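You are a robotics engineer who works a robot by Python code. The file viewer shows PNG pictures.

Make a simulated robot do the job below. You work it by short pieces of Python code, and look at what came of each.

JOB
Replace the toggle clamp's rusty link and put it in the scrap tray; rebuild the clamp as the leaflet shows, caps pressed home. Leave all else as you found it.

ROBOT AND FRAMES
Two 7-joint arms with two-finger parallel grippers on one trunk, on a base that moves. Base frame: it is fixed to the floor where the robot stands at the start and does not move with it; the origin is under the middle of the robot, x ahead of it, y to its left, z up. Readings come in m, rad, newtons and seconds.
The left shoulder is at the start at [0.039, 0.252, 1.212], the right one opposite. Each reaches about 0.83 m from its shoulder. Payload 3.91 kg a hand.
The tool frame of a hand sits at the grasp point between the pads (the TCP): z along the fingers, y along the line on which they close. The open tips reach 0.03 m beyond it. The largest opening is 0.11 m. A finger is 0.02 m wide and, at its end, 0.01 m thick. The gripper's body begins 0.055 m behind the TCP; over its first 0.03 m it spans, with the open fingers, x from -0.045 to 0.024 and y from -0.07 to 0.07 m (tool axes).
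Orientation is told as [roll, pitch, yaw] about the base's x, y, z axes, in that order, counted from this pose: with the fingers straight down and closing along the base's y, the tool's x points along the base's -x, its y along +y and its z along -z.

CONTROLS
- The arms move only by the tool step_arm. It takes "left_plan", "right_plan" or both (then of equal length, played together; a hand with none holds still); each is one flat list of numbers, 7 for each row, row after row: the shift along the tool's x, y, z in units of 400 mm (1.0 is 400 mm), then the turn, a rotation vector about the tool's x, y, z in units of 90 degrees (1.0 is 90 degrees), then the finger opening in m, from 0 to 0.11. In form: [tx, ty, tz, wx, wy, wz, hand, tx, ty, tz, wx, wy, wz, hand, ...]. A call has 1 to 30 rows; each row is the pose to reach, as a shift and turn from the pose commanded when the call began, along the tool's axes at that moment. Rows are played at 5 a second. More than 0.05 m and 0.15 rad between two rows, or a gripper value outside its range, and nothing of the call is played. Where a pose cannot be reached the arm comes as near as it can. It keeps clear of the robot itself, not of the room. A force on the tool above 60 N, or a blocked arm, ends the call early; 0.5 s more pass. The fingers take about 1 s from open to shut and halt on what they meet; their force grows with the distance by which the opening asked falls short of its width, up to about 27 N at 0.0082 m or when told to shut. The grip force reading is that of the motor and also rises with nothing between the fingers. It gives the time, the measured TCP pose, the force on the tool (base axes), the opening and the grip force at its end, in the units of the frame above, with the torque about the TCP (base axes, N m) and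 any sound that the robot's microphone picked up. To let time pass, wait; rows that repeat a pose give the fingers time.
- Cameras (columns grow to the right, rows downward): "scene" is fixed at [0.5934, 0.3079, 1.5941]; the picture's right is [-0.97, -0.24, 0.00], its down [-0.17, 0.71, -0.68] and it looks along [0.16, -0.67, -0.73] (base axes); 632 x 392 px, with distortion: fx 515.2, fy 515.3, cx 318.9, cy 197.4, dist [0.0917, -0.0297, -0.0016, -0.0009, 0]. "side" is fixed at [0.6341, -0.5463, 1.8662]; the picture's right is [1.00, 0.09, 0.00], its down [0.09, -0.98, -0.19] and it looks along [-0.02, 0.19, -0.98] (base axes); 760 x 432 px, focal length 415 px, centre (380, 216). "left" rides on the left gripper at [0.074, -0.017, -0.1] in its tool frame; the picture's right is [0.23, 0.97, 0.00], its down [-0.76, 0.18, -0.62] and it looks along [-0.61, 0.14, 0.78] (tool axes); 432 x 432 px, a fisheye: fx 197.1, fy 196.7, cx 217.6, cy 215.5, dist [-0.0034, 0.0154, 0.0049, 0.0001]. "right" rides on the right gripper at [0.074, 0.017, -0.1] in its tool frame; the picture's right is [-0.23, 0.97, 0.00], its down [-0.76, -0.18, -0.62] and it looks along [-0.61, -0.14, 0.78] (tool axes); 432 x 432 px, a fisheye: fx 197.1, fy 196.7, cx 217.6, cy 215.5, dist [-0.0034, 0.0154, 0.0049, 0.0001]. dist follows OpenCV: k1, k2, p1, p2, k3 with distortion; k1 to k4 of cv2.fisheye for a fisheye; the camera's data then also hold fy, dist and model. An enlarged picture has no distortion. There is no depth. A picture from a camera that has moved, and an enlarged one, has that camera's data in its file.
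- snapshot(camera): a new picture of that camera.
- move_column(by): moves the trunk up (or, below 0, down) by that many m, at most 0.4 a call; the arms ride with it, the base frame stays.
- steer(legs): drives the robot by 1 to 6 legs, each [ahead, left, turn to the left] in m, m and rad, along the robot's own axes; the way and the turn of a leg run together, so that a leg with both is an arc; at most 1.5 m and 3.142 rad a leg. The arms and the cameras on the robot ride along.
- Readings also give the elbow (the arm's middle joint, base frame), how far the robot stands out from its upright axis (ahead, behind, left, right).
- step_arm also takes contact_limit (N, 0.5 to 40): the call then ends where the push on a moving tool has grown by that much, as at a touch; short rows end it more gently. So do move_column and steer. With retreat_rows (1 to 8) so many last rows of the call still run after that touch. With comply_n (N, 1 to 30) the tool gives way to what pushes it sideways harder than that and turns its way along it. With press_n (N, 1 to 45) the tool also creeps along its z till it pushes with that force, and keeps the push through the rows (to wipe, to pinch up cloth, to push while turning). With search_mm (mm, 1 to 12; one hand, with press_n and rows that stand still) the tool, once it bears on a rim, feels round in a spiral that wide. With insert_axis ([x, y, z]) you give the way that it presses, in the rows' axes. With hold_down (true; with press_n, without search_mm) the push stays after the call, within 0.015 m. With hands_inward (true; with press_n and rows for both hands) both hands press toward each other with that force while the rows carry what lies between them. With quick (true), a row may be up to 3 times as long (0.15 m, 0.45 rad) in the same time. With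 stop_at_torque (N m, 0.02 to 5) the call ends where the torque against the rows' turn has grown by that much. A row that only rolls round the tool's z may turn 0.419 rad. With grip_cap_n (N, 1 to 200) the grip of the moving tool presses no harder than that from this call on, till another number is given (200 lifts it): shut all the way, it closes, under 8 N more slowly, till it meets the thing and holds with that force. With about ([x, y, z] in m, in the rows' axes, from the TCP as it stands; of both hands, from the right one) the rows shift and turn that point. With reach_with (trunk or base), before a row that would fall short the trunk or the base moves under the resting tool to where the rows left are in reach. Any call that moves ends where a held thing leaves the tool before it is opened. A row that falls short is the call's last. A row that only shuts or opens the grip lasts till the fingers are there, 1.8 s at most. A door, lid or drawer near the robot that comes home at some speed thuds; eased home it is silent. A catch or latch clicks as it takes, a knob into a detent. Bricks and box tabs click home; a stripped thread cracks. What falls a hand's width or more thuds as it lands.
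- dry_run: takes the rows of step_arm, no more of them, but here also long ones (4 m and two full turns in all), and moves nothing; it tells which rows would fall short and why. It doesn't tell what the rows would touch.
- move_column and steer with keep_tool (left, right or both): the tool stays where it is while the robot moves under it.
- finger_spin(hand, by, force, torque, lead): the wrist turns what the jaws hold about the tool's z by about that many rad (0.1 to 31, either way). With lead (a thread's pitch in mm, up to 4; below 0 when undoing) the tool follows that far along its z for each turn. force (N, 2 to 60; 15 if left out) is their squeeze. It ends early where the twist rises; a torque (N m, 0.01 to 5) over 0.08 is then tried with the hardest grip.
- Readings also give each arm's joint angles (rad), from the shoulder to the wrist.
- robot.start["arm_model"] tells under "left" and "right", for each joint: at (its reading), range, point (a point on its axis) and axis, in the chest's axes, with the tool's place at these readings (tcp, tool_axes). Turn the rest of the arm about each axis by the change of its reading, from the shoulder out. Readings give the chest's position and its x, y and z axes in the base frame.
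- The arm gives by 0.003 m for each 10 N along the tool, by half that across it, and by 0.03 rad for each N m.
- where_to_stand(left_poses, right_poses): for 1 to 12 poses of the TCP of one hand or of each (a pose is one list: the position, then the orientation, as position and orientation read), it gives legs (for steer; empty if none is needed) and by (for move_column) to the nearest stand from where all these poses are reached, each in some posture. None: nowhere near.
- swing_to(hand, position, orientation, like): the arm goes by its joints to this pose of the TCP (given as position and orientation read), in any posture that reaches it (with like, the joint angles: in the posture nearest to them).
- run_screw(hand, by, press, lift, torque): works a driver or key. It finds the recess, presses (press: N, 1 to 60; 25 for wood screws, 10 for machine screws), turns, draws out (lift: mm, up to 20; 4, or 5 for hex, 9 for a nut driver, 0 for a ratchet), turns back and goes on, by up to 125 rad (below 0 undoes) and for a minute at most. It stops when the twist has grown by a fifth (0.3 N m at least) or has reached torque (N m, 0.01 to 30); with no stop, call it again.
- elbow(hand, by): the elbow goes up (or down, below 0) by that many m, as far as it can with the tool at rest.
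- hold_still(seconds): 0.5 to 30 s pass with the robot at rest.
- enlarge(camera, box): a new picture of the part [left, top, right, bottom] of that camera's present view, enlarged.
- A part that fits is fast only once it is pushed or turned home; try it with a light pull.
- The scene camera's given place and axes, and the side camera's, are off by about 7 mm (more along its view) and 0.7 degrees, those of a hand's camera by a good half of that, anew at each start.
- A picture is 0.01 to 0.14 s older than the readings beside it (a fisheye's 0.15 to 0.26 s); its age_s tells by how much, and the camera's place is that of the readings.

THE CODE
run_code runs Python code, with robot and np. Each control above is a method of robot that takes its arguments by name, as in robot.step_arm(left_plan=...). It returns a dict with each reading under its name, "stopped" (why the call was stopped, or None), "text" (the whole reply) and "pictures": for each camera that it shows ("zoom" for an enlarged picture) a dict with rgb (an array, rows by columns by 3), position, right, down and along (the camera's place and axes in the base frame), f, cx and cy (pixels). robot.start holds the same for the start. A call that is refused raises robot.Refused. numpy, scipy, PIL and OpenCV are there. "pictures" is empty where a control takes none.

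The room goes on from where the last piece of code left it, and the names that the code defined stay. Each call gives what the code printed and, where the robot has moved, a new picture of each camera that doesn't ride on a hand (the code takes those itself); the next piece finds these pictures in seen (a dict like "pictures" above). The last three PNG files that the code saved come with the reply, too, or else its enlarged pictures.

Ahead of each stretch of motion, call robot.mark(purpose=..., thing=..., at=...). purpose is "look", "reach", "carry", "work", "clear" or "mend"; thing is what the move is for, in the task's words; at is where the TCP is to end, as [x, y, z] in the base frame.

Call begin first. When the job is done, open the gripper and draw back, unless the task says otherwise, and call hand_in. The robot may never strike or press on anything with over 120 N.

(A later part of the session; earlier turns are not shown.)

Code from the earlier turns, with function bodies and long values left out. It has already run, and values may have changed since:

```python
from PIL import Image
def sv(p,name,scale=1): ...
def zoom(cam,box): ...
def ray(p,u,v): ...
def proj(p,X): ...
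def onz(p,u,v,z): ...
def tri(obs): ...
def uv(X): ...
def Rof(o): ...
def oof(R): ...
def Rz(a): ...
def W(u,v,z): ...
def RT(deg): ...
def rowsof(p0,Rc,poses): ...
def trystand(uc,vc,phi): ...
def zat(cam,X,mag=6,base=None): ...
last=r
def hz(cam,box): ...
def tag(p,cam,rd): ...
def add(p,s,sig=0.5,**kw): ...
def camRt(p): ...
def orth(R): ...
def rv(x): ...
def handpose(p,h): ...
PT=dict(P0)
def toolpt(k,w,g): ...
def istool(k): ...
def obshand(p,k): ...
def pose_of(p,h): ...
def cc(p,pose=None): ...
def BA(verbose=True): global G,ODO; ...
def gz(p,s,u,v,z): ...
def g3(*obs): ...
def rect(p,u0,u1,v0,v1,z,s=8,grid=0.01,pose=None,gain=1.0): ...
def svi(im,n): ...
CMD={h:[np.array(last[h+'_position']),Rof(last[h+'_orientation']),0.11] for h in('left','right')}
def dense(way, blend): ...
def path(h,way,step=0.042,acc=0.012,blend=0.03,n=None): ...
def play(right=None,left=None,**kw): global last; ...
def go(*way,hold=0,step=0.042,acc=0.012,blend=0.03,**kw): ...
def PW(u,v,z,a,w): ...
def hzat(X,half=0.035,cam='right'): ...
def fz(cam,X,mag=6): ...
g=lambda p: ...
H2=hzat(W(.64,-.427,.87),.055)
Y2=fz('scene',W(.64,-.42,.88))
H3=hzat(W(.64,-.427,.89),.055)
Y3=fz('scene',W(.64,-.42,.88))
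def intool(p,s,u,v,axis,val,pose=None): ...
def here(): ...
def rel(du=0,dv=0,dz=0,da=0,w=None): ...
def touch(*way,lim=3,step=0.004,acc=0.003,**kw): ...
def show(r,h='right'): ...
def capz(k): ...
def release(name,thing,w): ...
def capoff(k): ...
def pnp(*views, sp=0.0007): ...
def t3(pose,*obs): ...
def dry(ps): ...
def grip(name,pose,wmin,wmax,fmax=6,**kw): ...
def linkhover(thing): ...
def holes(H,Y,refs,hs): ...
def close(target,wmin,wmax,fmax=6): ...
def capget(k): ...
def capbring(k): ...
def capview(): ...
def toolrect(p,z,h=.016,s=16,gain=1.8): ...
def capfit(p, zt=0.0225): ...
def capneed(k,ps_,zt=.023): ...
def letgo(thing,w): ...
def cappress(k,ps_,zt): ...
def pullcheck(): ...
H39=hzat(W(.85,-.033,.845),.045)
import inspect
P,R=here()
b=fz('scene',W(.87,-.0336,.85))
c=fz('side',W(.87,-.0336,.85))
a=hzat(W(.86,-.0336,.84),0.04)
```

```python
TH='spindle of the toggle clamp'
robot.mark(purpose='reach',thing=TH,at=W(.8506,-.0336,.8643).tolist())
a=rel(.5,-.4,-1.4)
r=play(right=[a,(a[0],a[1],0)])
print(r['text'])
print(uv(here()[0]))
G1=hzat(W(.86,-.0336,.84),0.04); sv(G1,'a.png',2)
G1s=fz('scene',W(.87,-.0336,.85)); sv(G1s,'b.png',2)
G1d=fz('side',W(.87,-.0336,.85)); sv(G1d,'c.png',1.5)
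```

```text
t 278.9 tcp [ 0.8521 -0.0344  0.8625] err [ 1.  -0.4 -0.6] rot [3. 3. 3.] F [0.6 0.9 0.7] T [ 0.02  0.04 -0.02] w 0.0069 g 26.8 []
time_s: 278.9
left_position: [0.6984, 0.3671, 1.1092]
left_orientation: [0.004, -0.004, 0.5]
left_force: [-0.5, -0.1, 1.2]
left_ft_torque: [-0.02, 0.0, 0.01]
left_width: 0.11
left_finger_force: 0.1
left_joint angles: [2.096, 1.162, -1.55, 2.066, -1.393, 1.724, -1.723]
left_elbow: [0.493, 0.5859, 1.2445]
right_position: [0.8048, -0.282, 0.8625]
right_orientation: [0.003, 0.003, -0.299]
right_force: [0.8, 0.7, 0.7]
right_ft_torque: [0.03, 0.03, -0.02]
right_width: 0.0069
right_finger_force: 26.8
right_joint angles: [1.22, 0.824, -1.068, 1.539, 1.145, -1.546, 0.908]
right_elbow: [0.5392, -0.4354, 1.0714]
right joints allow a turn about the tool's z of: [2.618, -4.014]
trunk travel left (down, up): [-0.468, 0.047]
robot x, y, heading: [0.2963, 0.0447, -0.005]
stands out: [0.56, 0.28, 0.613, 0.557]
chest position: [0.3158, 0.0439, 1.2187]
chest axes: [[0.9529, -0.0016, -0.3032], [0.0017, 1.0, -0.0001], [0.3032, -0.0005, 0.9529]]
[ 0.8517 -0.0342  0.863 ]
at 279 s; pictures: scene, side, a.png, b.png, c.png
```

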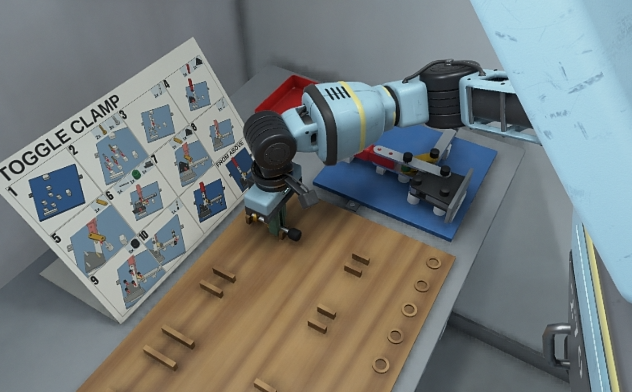

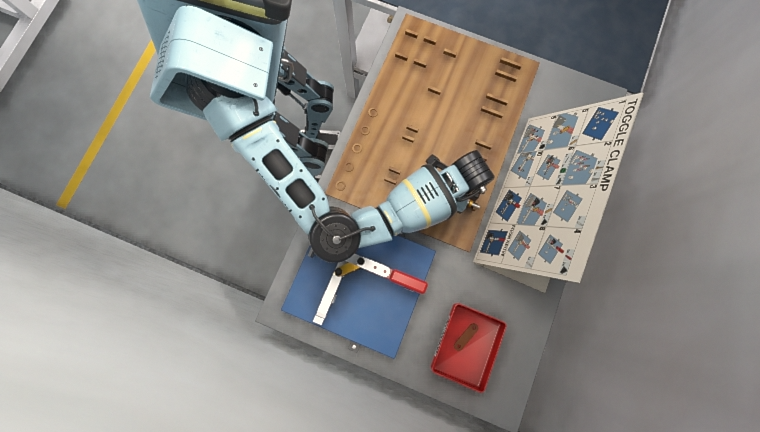

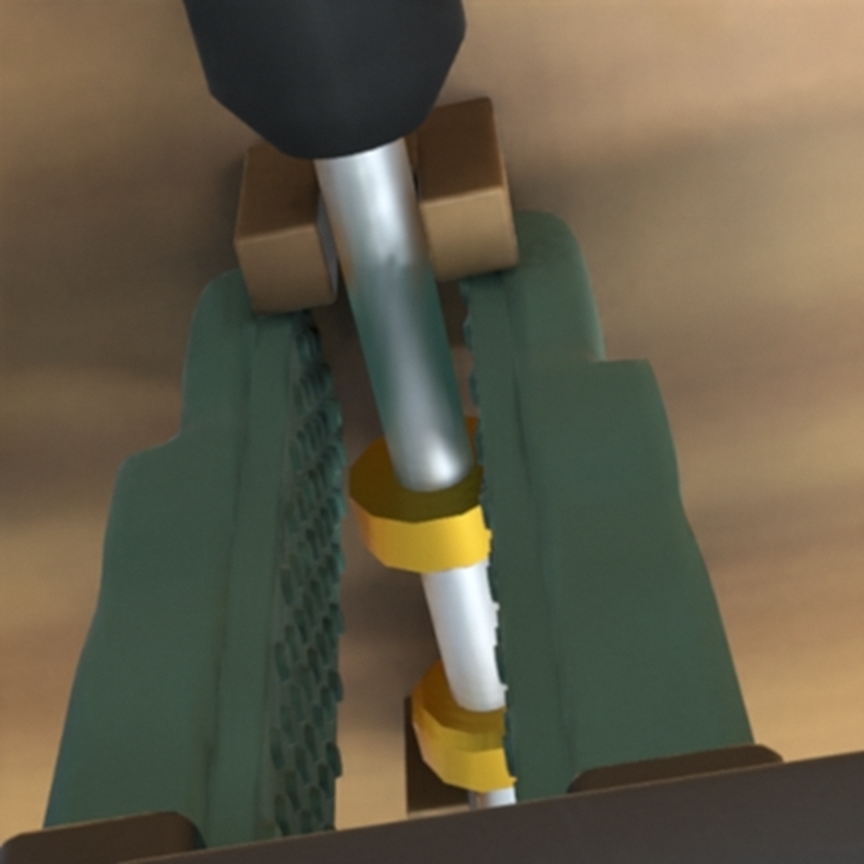

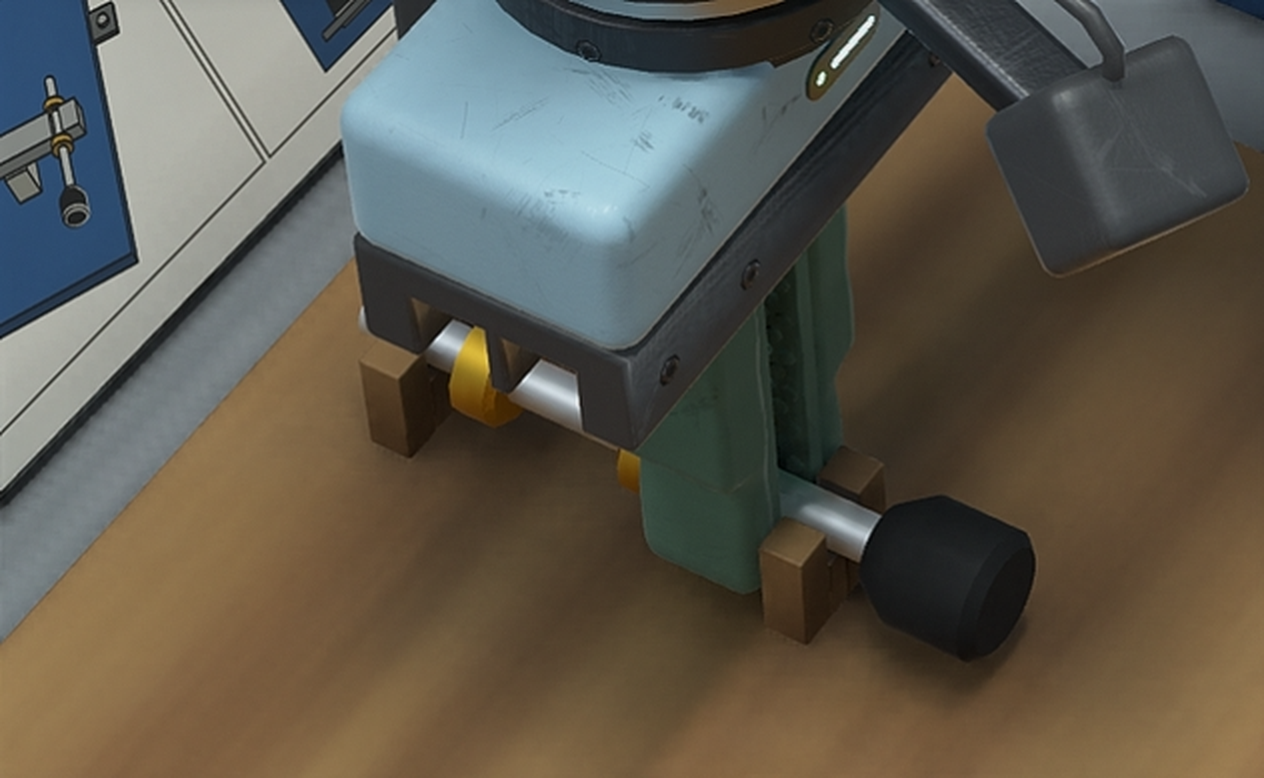

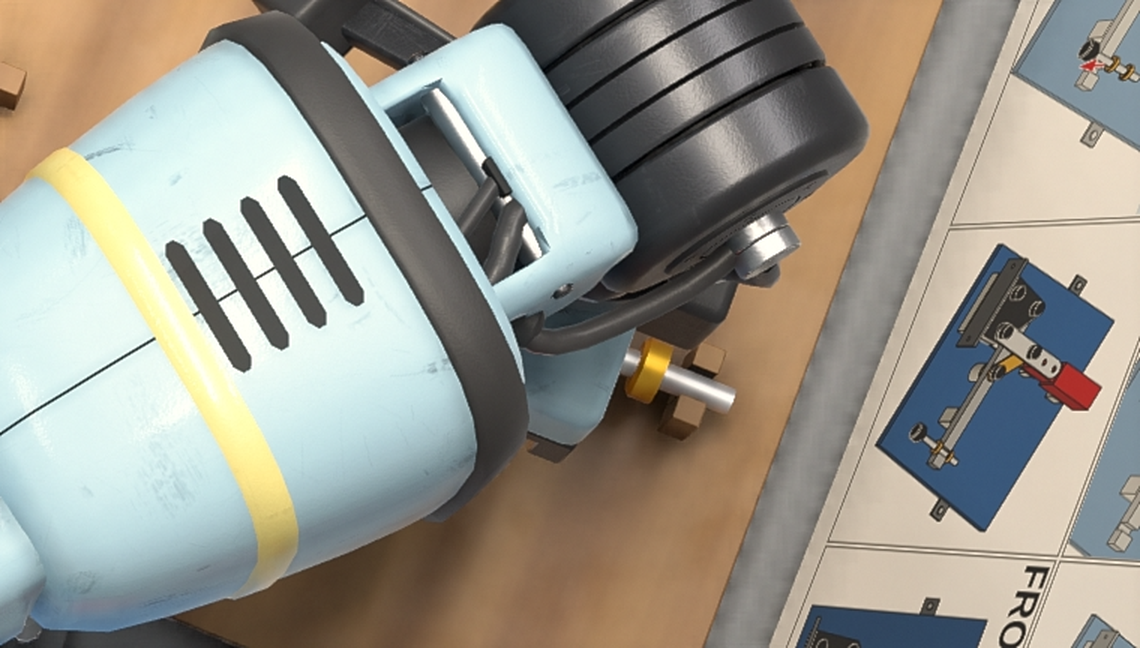

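```python
robot.mark(purpose='carry',thing=TH,at=W(.6284,-.4265,.8905).tolist())
way=[PW(.8511,-.034,.955,-.3,0),PW(.74,-.23,.972,-.3,0),PW(.6284,-.4265,.962,-.3,0),PW(.6284,-.4265,.911,-.3,0)]
ps=path('right',way,0.042,0.008,0.03); print(len(ps)); dry(ps)
r=go(*way,acc=0.008,hold=2)
print(uv(here()[0]))
G2=hzat(W(.64,-.4265,.888),0.05); sv(G2,'a.png',2)
G2s=fz('scene',W(.64,-.42,.88)); sv(G2s,'b.png',2)
G2d=fz('side',W(.66,-.42,.88)); sv(G2d,'c.png',1.5)
```

```text
19
t 283.2 tcp [ 0.6278 -0.4289  0.9121] err [-0.6 -2.4  1.1] rot [3. 1. 3.] F [-0.7  0.6 -1.1] T [ 0.02 -0.01 -0.03] w 0.0069 g 26.8 []
[ 0.6278 -0.4275  0.9127]
at 283 s; pictures: scene, side, a.png, b.png, c.png
```

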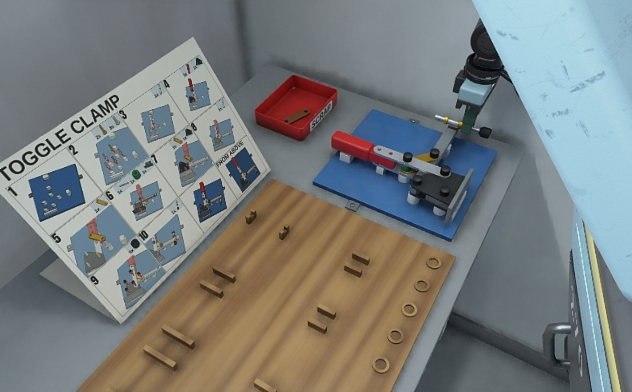

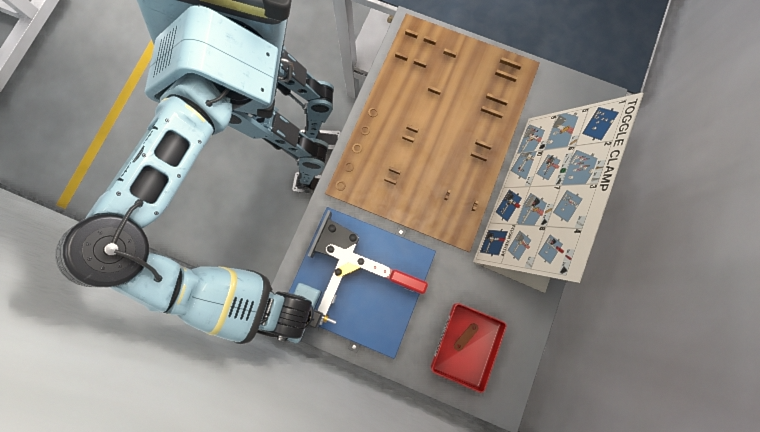

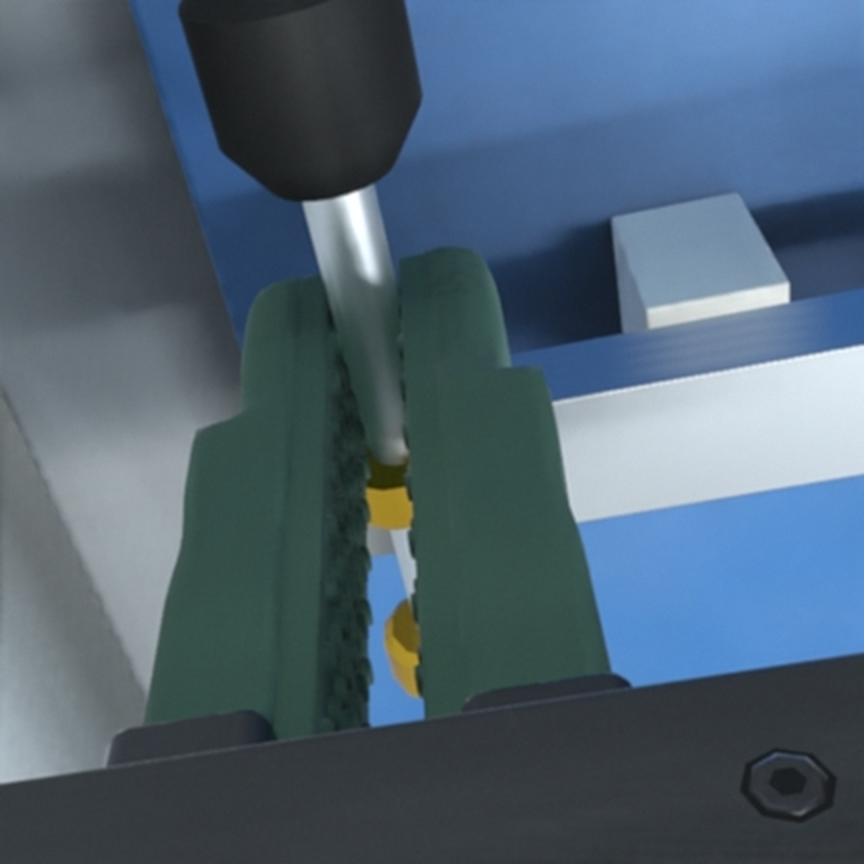

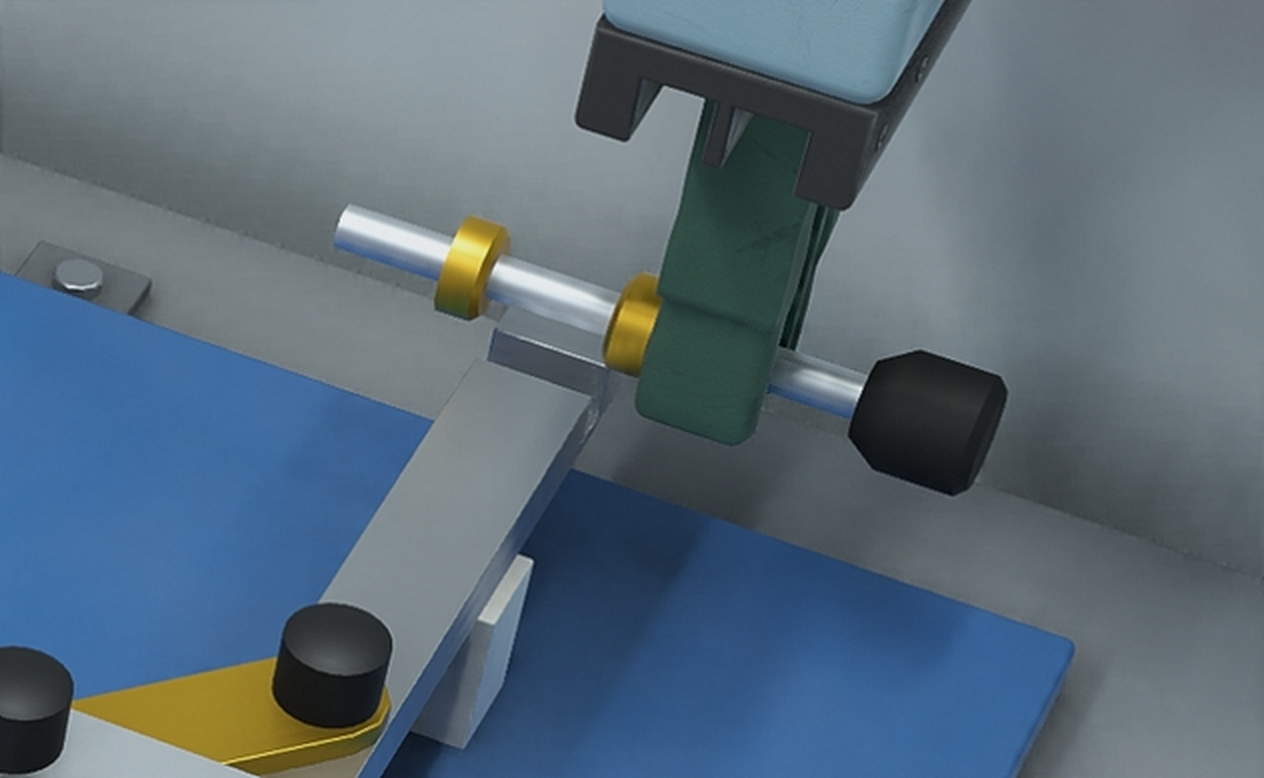

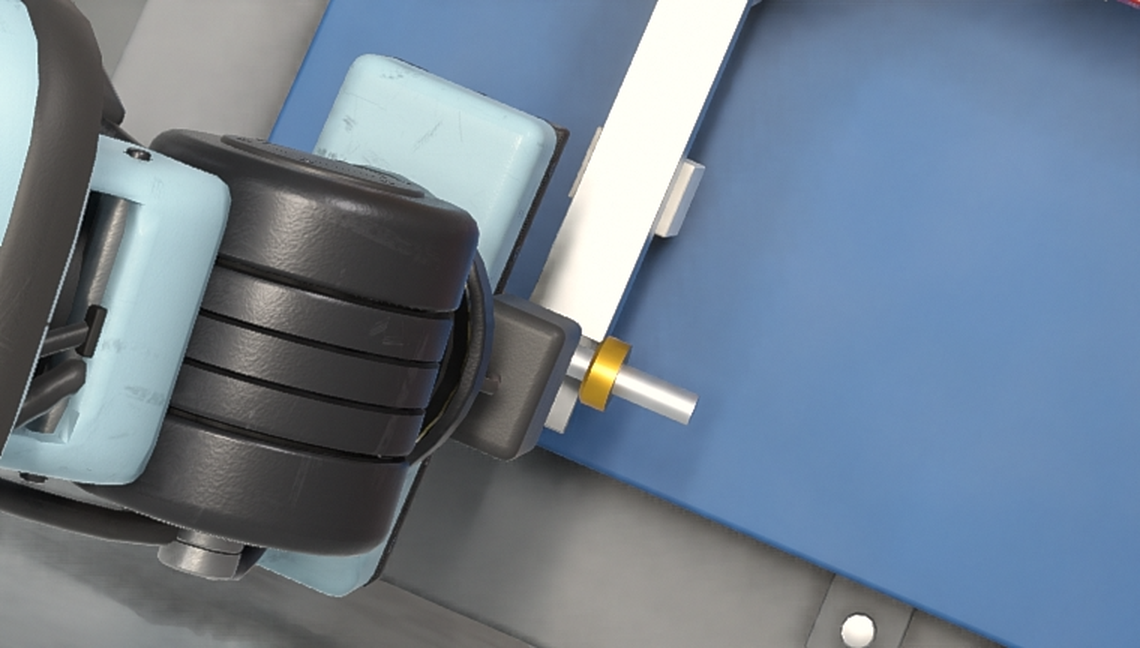

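```python
G2s=fz('scene',W(.64,-.42,.88)); G2d=fz('side',W(.66,-.42,.88))
print(uv(here()[0]), uv(pose_of(Y3,'right')[0]), uv(handpose(H3,'right')[0]), uv(handpose(H2,'right')[0]))
def crop(p,box,s): 
    im=Image.fromarray(p['rgb']).crop(box); return im.resize((im.width*s,im.height*s),Image.LANCZOS)
bx=(150,80,400,240)
im=Image.new('RGB',(1250,1600)); im.paste(crop(G2s,bx,5),(0,0)); im.paste(crop(Y3,bx,5),(0,800)); im.save('a.png')
crop(G2d,(340,180,490,310),8).save('b.png')
print({k:uv(PT[k]) for k in ['w1','w2','w3','e1','e2','e3','e4']})
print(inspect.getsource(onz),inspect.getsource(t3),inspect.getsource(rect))
```

```text
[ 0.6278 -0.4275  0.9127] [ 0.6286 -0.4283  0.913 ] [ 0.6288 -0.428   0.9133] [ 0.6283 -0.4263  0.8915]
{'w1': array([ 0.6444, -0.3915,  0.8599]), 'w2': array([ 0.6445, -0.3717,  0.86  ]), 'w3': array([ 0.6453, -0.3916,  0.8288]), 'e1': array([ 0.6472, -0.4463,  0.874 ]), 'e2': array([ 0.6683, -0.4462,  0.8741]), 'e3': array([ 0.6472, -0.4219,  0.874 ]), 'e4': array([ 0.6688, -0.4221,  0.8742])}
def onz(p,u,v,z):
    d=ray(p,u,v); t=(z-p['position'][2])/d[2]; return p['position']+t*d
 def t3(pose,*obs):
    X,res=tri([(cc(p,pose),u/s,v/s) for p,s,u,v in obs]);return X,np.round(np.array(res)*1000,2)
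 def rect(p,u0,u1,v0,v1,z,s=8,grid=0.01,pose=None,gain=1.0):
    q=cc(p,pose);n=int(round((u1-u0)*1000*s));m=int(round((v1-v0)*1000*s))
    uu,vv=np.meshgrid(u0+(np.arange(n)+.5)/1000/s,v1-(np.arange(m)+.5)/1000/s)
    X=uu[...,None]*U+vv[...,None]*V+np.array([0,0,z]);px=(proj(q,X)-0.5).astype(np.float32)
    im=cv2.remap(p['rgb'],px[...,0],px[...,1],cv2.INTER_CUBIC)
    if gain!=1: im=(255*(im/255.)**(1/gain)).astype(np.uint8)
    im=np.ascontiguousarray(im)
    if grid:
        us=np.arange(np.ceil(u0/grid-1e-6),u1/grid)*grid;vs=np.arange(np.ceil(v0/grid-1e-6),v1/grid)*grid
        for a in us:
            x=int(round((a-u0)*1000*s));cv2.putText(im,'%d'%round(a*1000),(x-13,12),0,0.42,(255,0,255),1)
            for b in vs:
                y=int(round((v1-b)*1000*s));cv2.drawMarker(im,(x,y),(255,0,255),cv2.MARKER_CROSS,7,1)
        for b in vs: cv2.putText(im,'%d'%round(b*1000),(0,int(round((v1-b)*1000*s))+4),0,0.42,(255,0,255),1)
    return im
at 283 s; pictures: a.png, b.png
```

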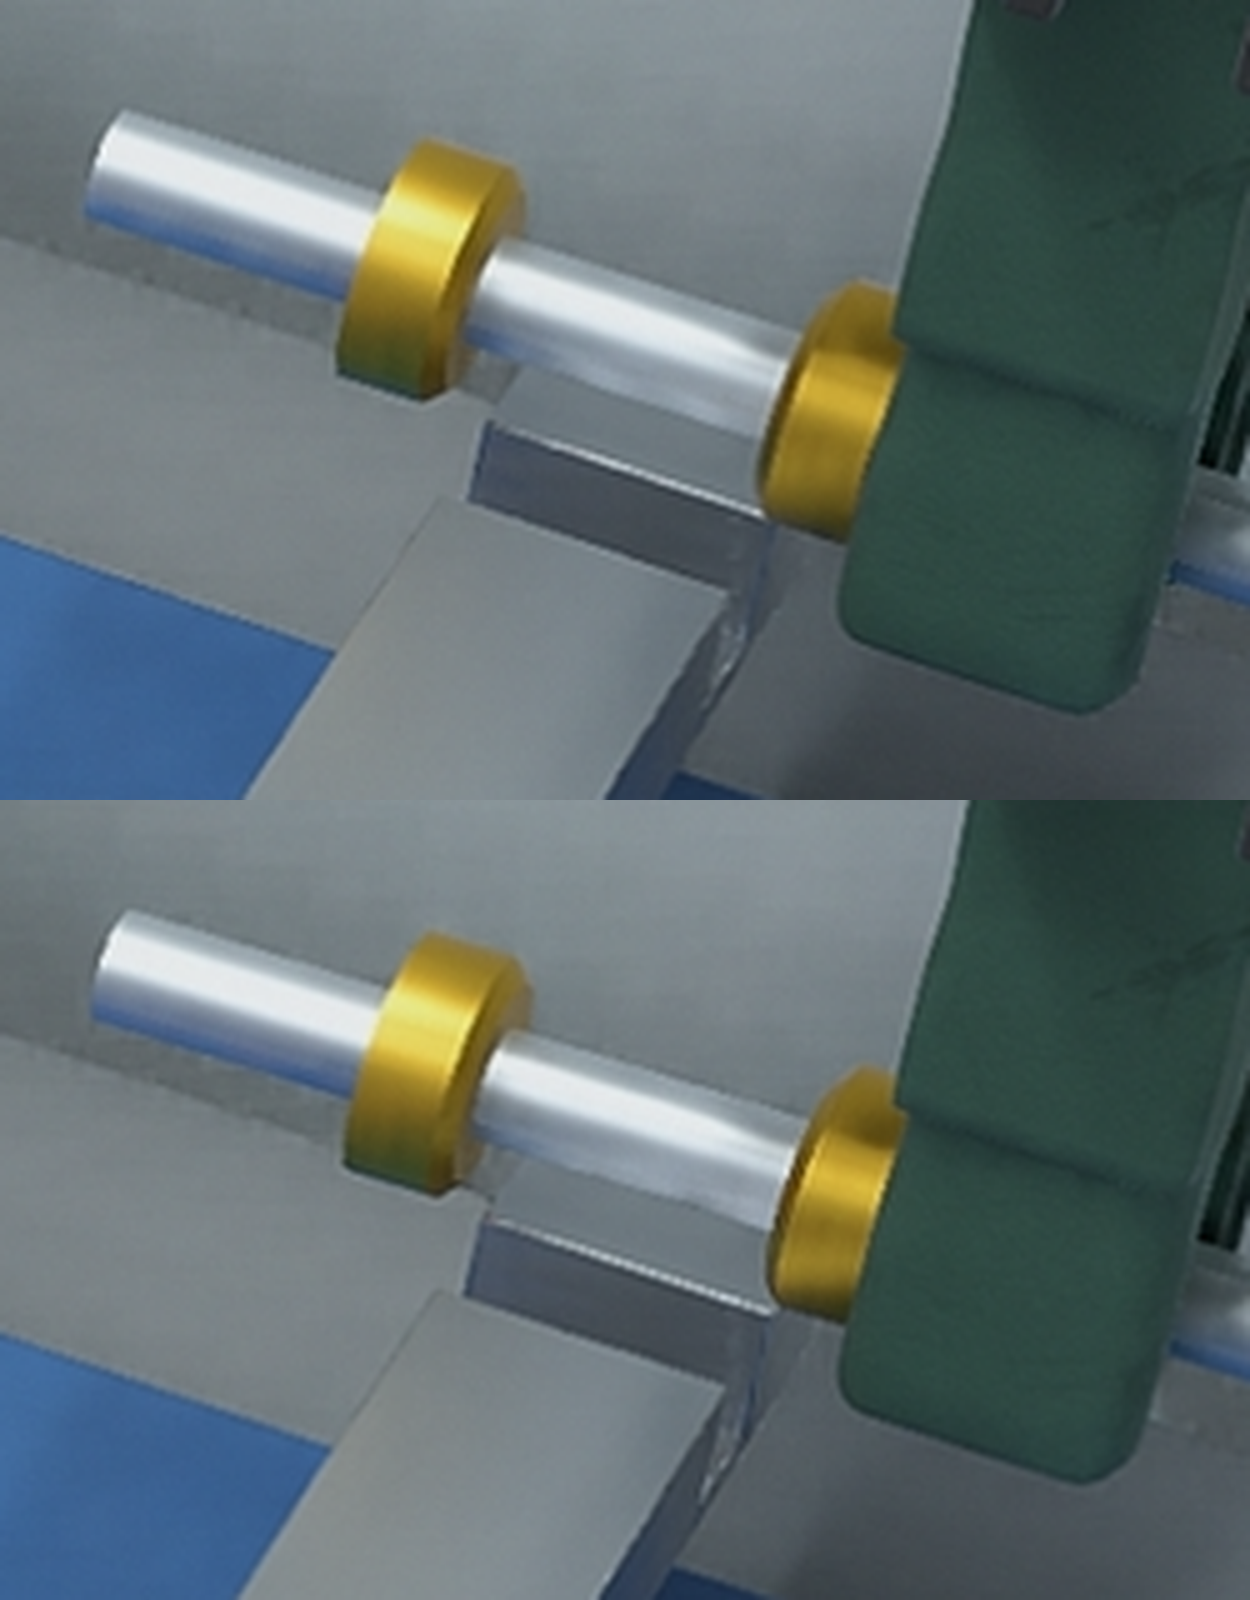

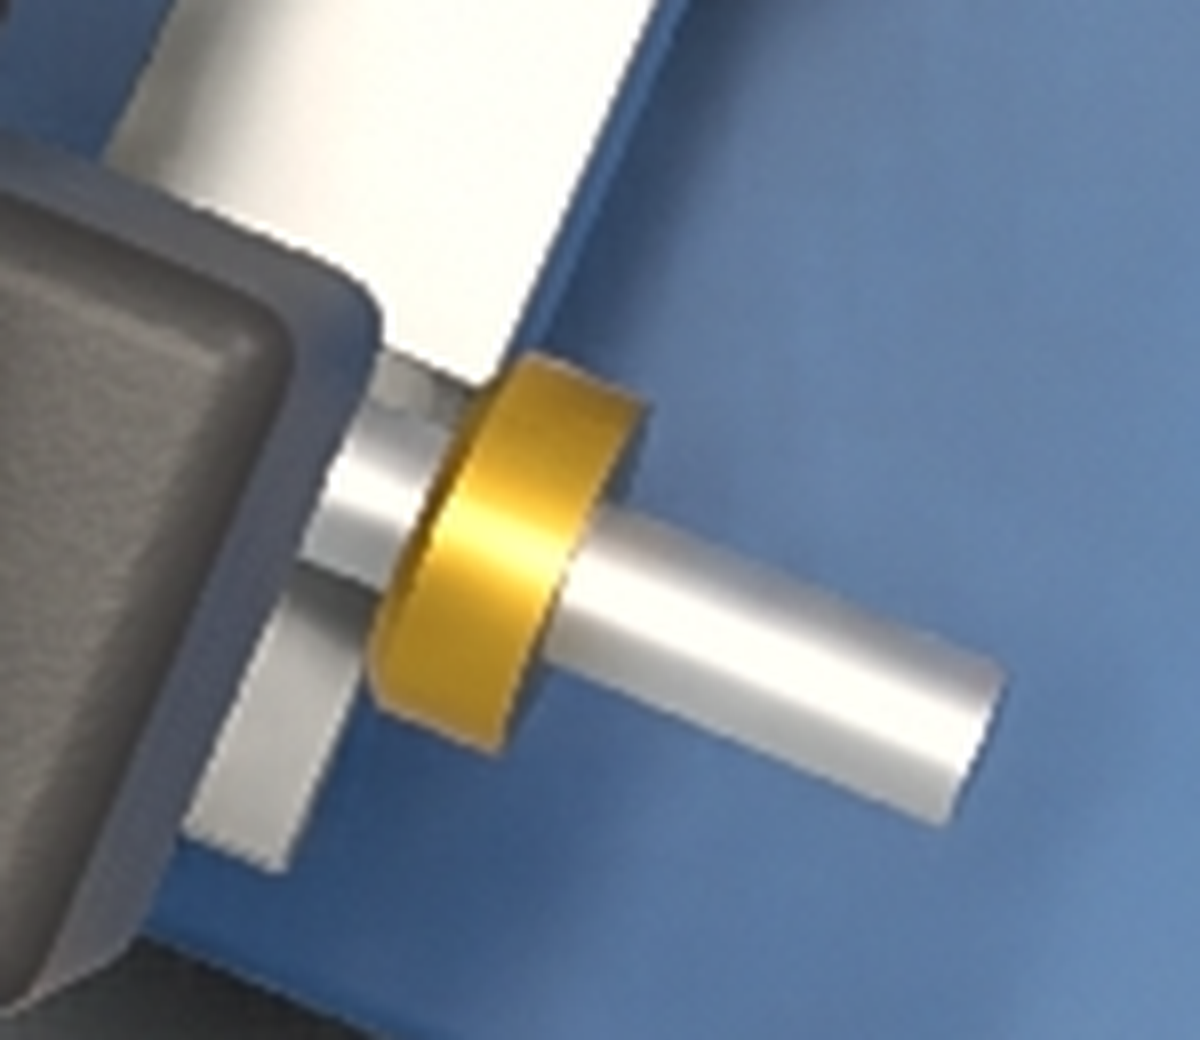

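```python
A=rect(G2d,.650,.705,-.452,-.405,.8897,20,0.005)
B=rect(G2d,.650,.705,-.452,-.405,.874,20,0.005)
Image.fromarray(A).save('a.png');Image.fromarray(B).save('b.png')
# rod end centre from two fixed cameras
X,res=tri([(cc(G2s),150+106/5,80+165/5),(cc(G2d),340+975/8,180+748/8)]);print(uv(X),res)
X,res=tri([(cc(G2s),150+440/5,80+497/5),(cc(G2d),340+483/8,180+390/8)]);print('e4',uv(X),res)
print(uv(onz(cc(G2s),150+440/5,80+497/5,.874)),uv(onz(cc(G2s),150+728/5,80+592/5,.874)),uv(onz(cc(G2s),150+487/5,80+421/5,.874)),uv(onz(cc(G2s),150+772/5,80+517/5,.874)))
sv(G2,'c.png',2)
```

```text
[ 0.6985 -0.4273  0.888 ] [np.float64(0.00014596401775362572), np.float64(0.00014596401775357582)]
e4 [ 0.6687 -0.422   0.8735] [np.float64(0.00013573583297285473), np.float64(0.0001357358329728793)]
[ 0.6687 -0.4214  0.874 ] [ 0.6473 -0.4215  0.874 ] [ 0.6687 -0.4312  0.874 ] [ 0.6474 -0.4311  0.874 ]
at 283 s; pictures: a.png, b.png, c.png
```

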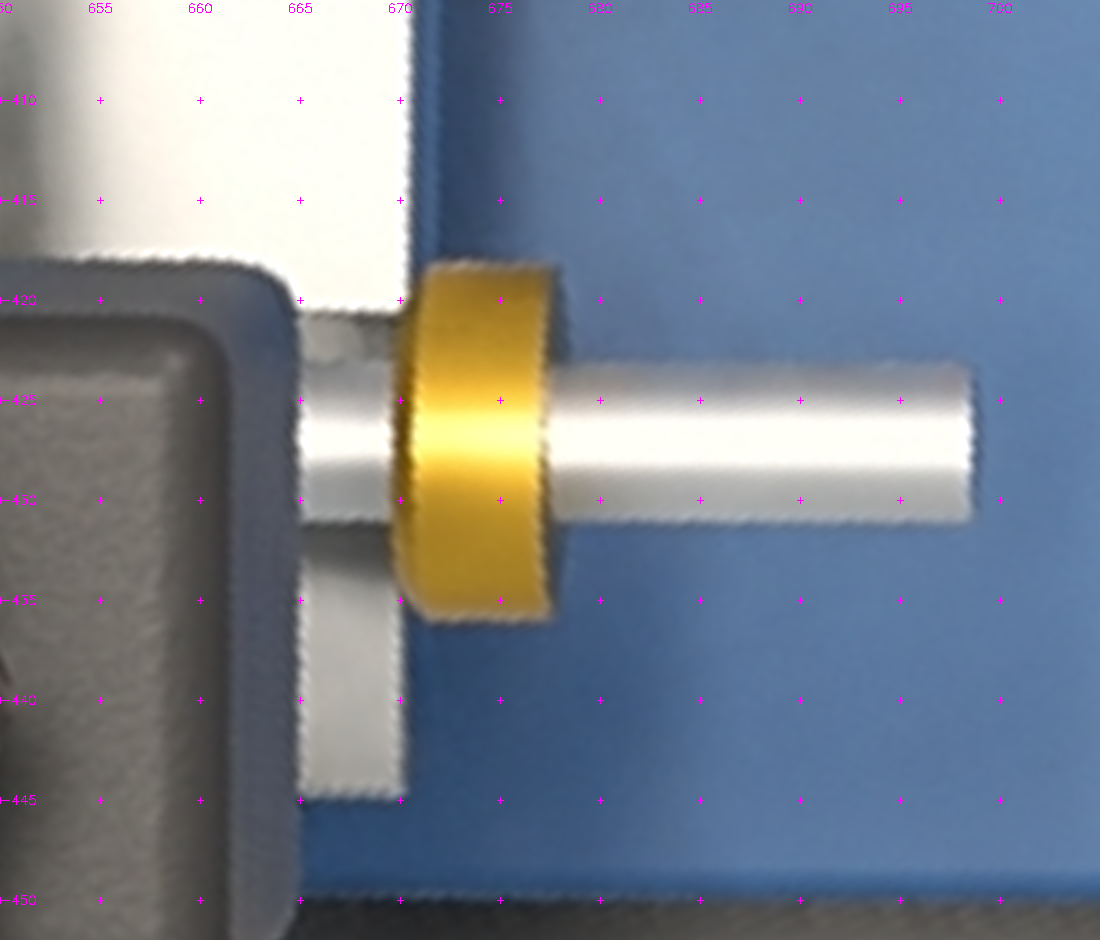

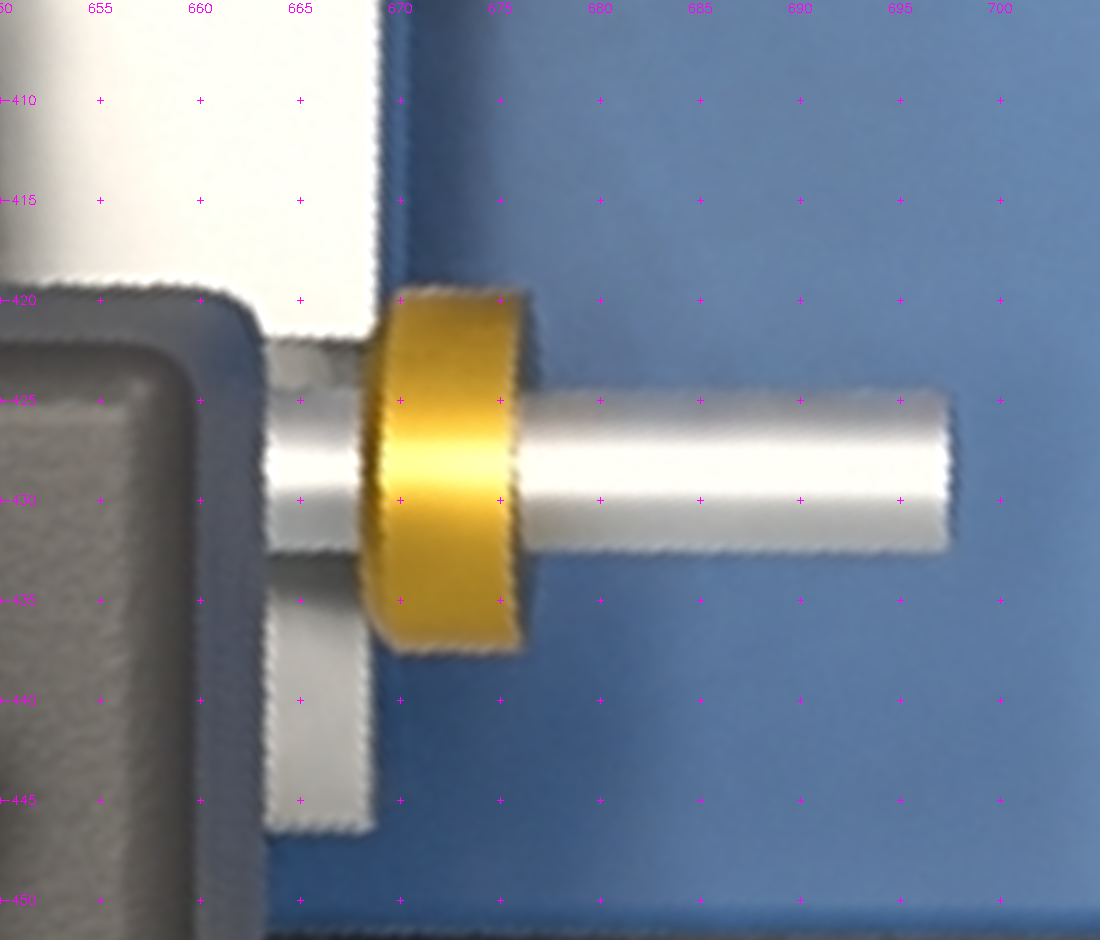

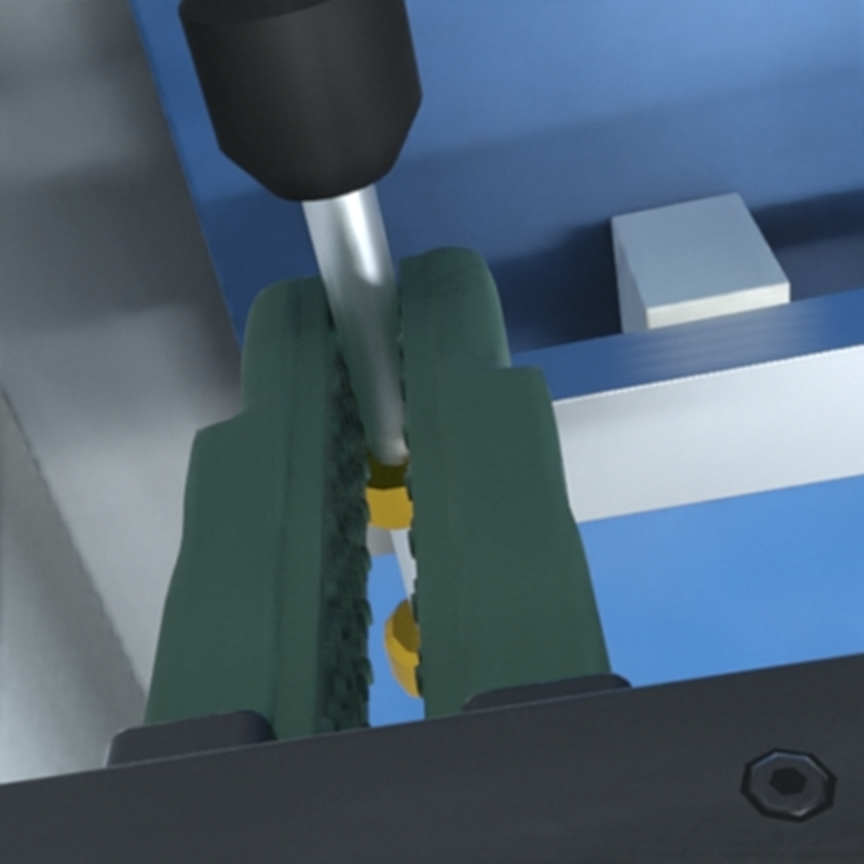

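```python
robot.mark(purpose='carry',thing=TH,at=W(.6281,-.4264,.891).tolist())
t=touch(PW(.6281,-.4264,.891,-.3,0),lim=4,step=0.004,acc=0.003)
print(t,last['stopped'],[l for l in last['text'].split('\n') if 'sound' in l or 'heard' in l])
print(uv(here()[0]))
G3s=fz('scene',W(.64,-.42,.88)); G3d=fz('side',W(.66,-.42,.88))
bx=(150,100,530,300)
im=Image.new('RGB',(1140,1200)); im.paste(crop(G3s,bx,3),(0,0)); im.paste(crop(Y2,bx,3),(0,600)); im.save('a.png')
Image.fromarray(rect(G3d,.650,.705,-.452,-.405,.868,16,0.005)).save('b.png')
```

```text
t 284.9 tcp [ 0.6287 -0.4263  0.8919] err [0.6 0.1 0.9] rot [3. 3. 3.] F [-0.3  0.1  0. ] T [-0.01 -0.01 -0.01] w 0.0069 g 27.2 []
False None []
[ 0.6286 -0.4262  0.8924]
at 285 s; pictures: scene, side, a.png, b.png
```

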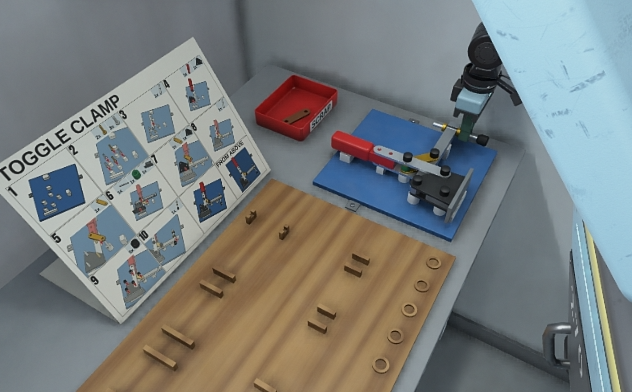

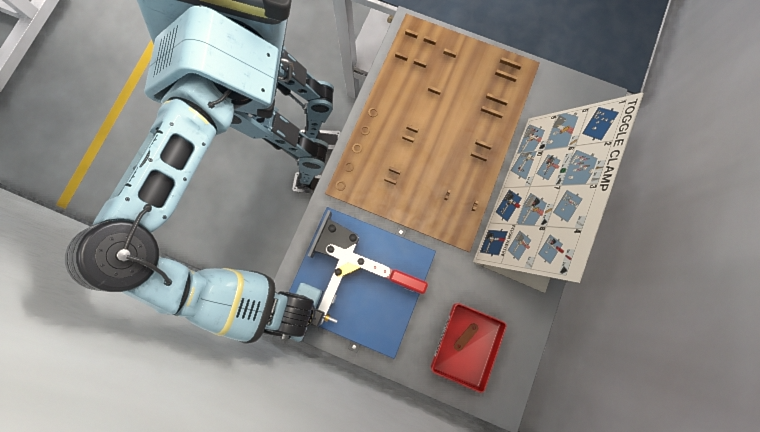

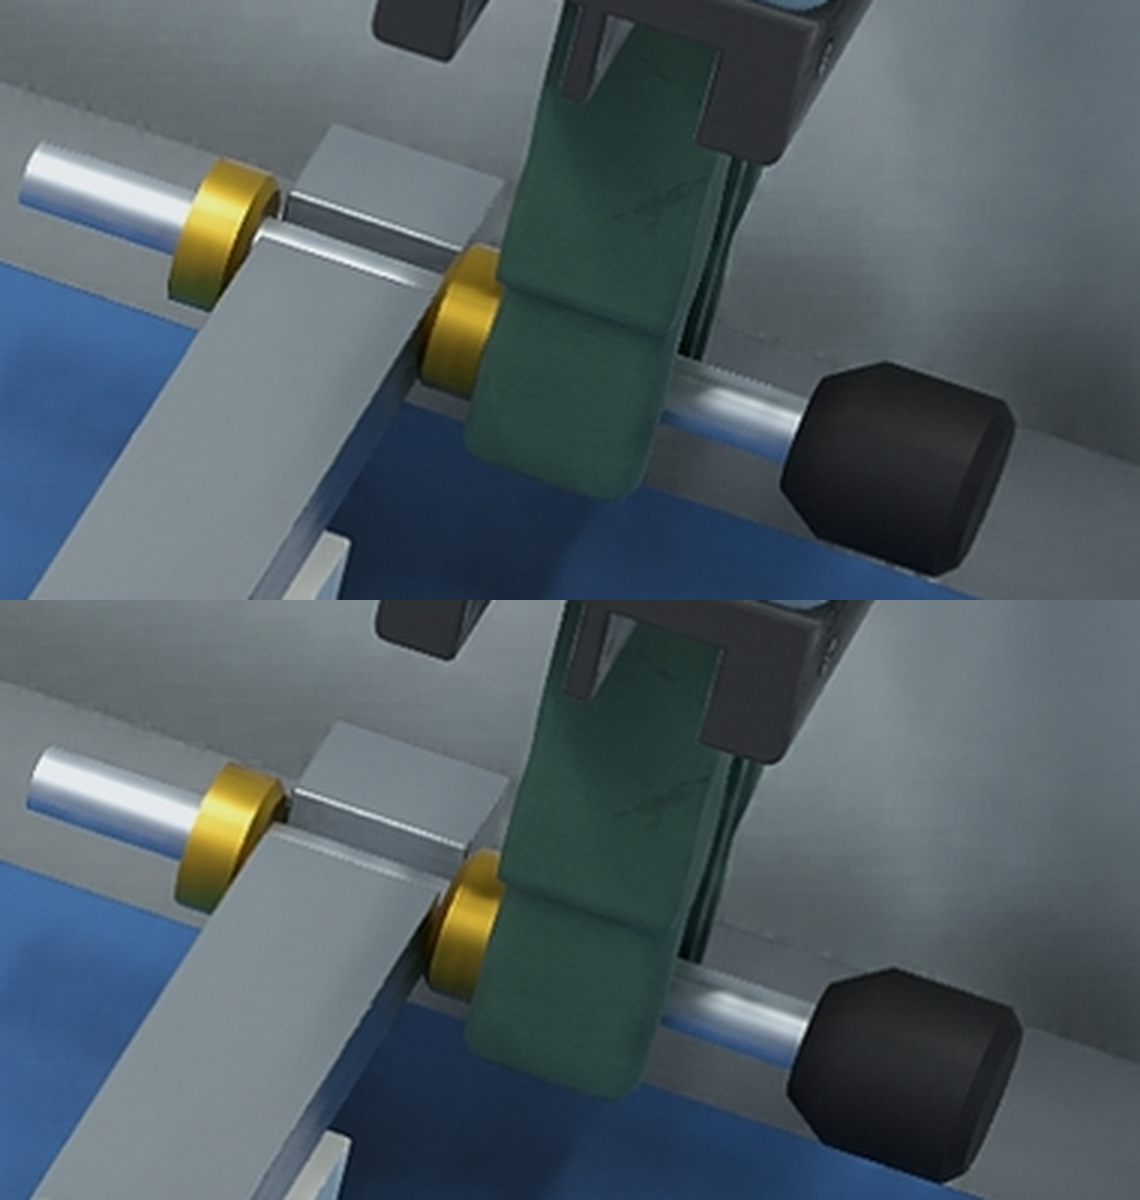

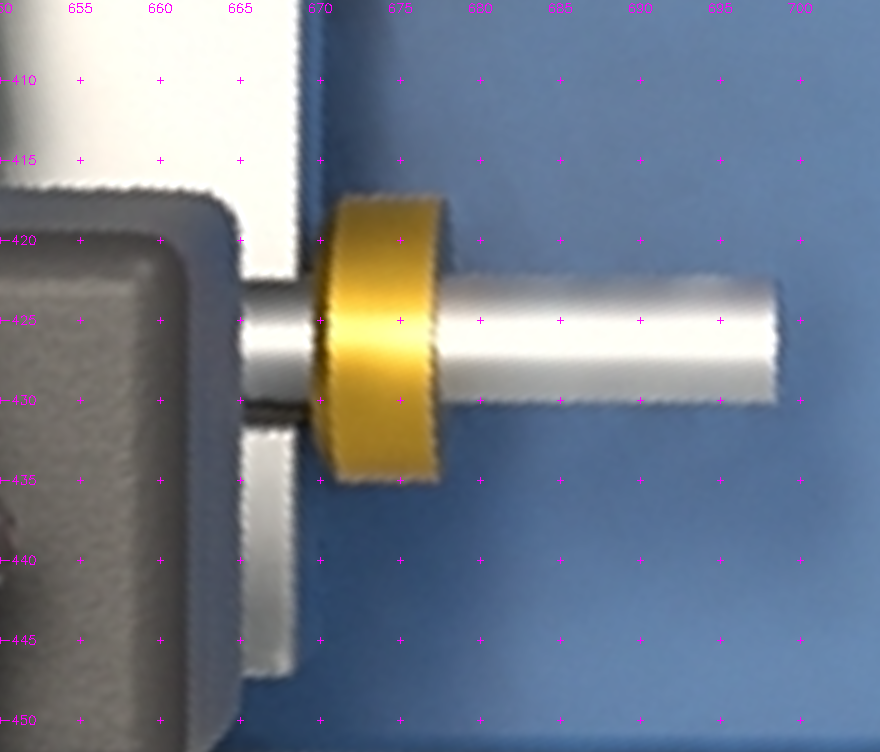

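```python
robot.mark(purpose='work',thing=TH,at=W(.6281,-.4265,.8905).tolist())
r=play(right=[rel(-.1,-.1,-1.3),rel(-.2,-.2,-2.6),rel(-.2,-.2,-3.8)])
print('snap' in r['text'], [l for l in r['text'].split('\n') if not l.startswith(('left','right','chest','robot','trunk','stands','time'))])
print(uv(here()[0]))
G4s=fz('scene',W(.64,-.42,.88)); G4d=fz('side',W(.66,-.42,.88))
im=Image.new('RGB',(1140,1200)); im.paste(crop(G4s,bx,3),(0,0)); im.paste(crop(Y2,bx,3),(0,600)); im.save('a.png')
```

```text
t 285.7 tcp [ 0.6271 -0.4258  0.8915] err [-0.8  0.8  4.3] rot [ 1. -0.  4.] F [-1.5  0.8  7.8] T [ 0.05 -0.05  0.06] w 0.0069 g 26.8 ['heard: snap']
True ['heard: snap']
[ 0.6276 -0.4259  0.8915]
at 286 s; pictures: scene, side, a.png
```

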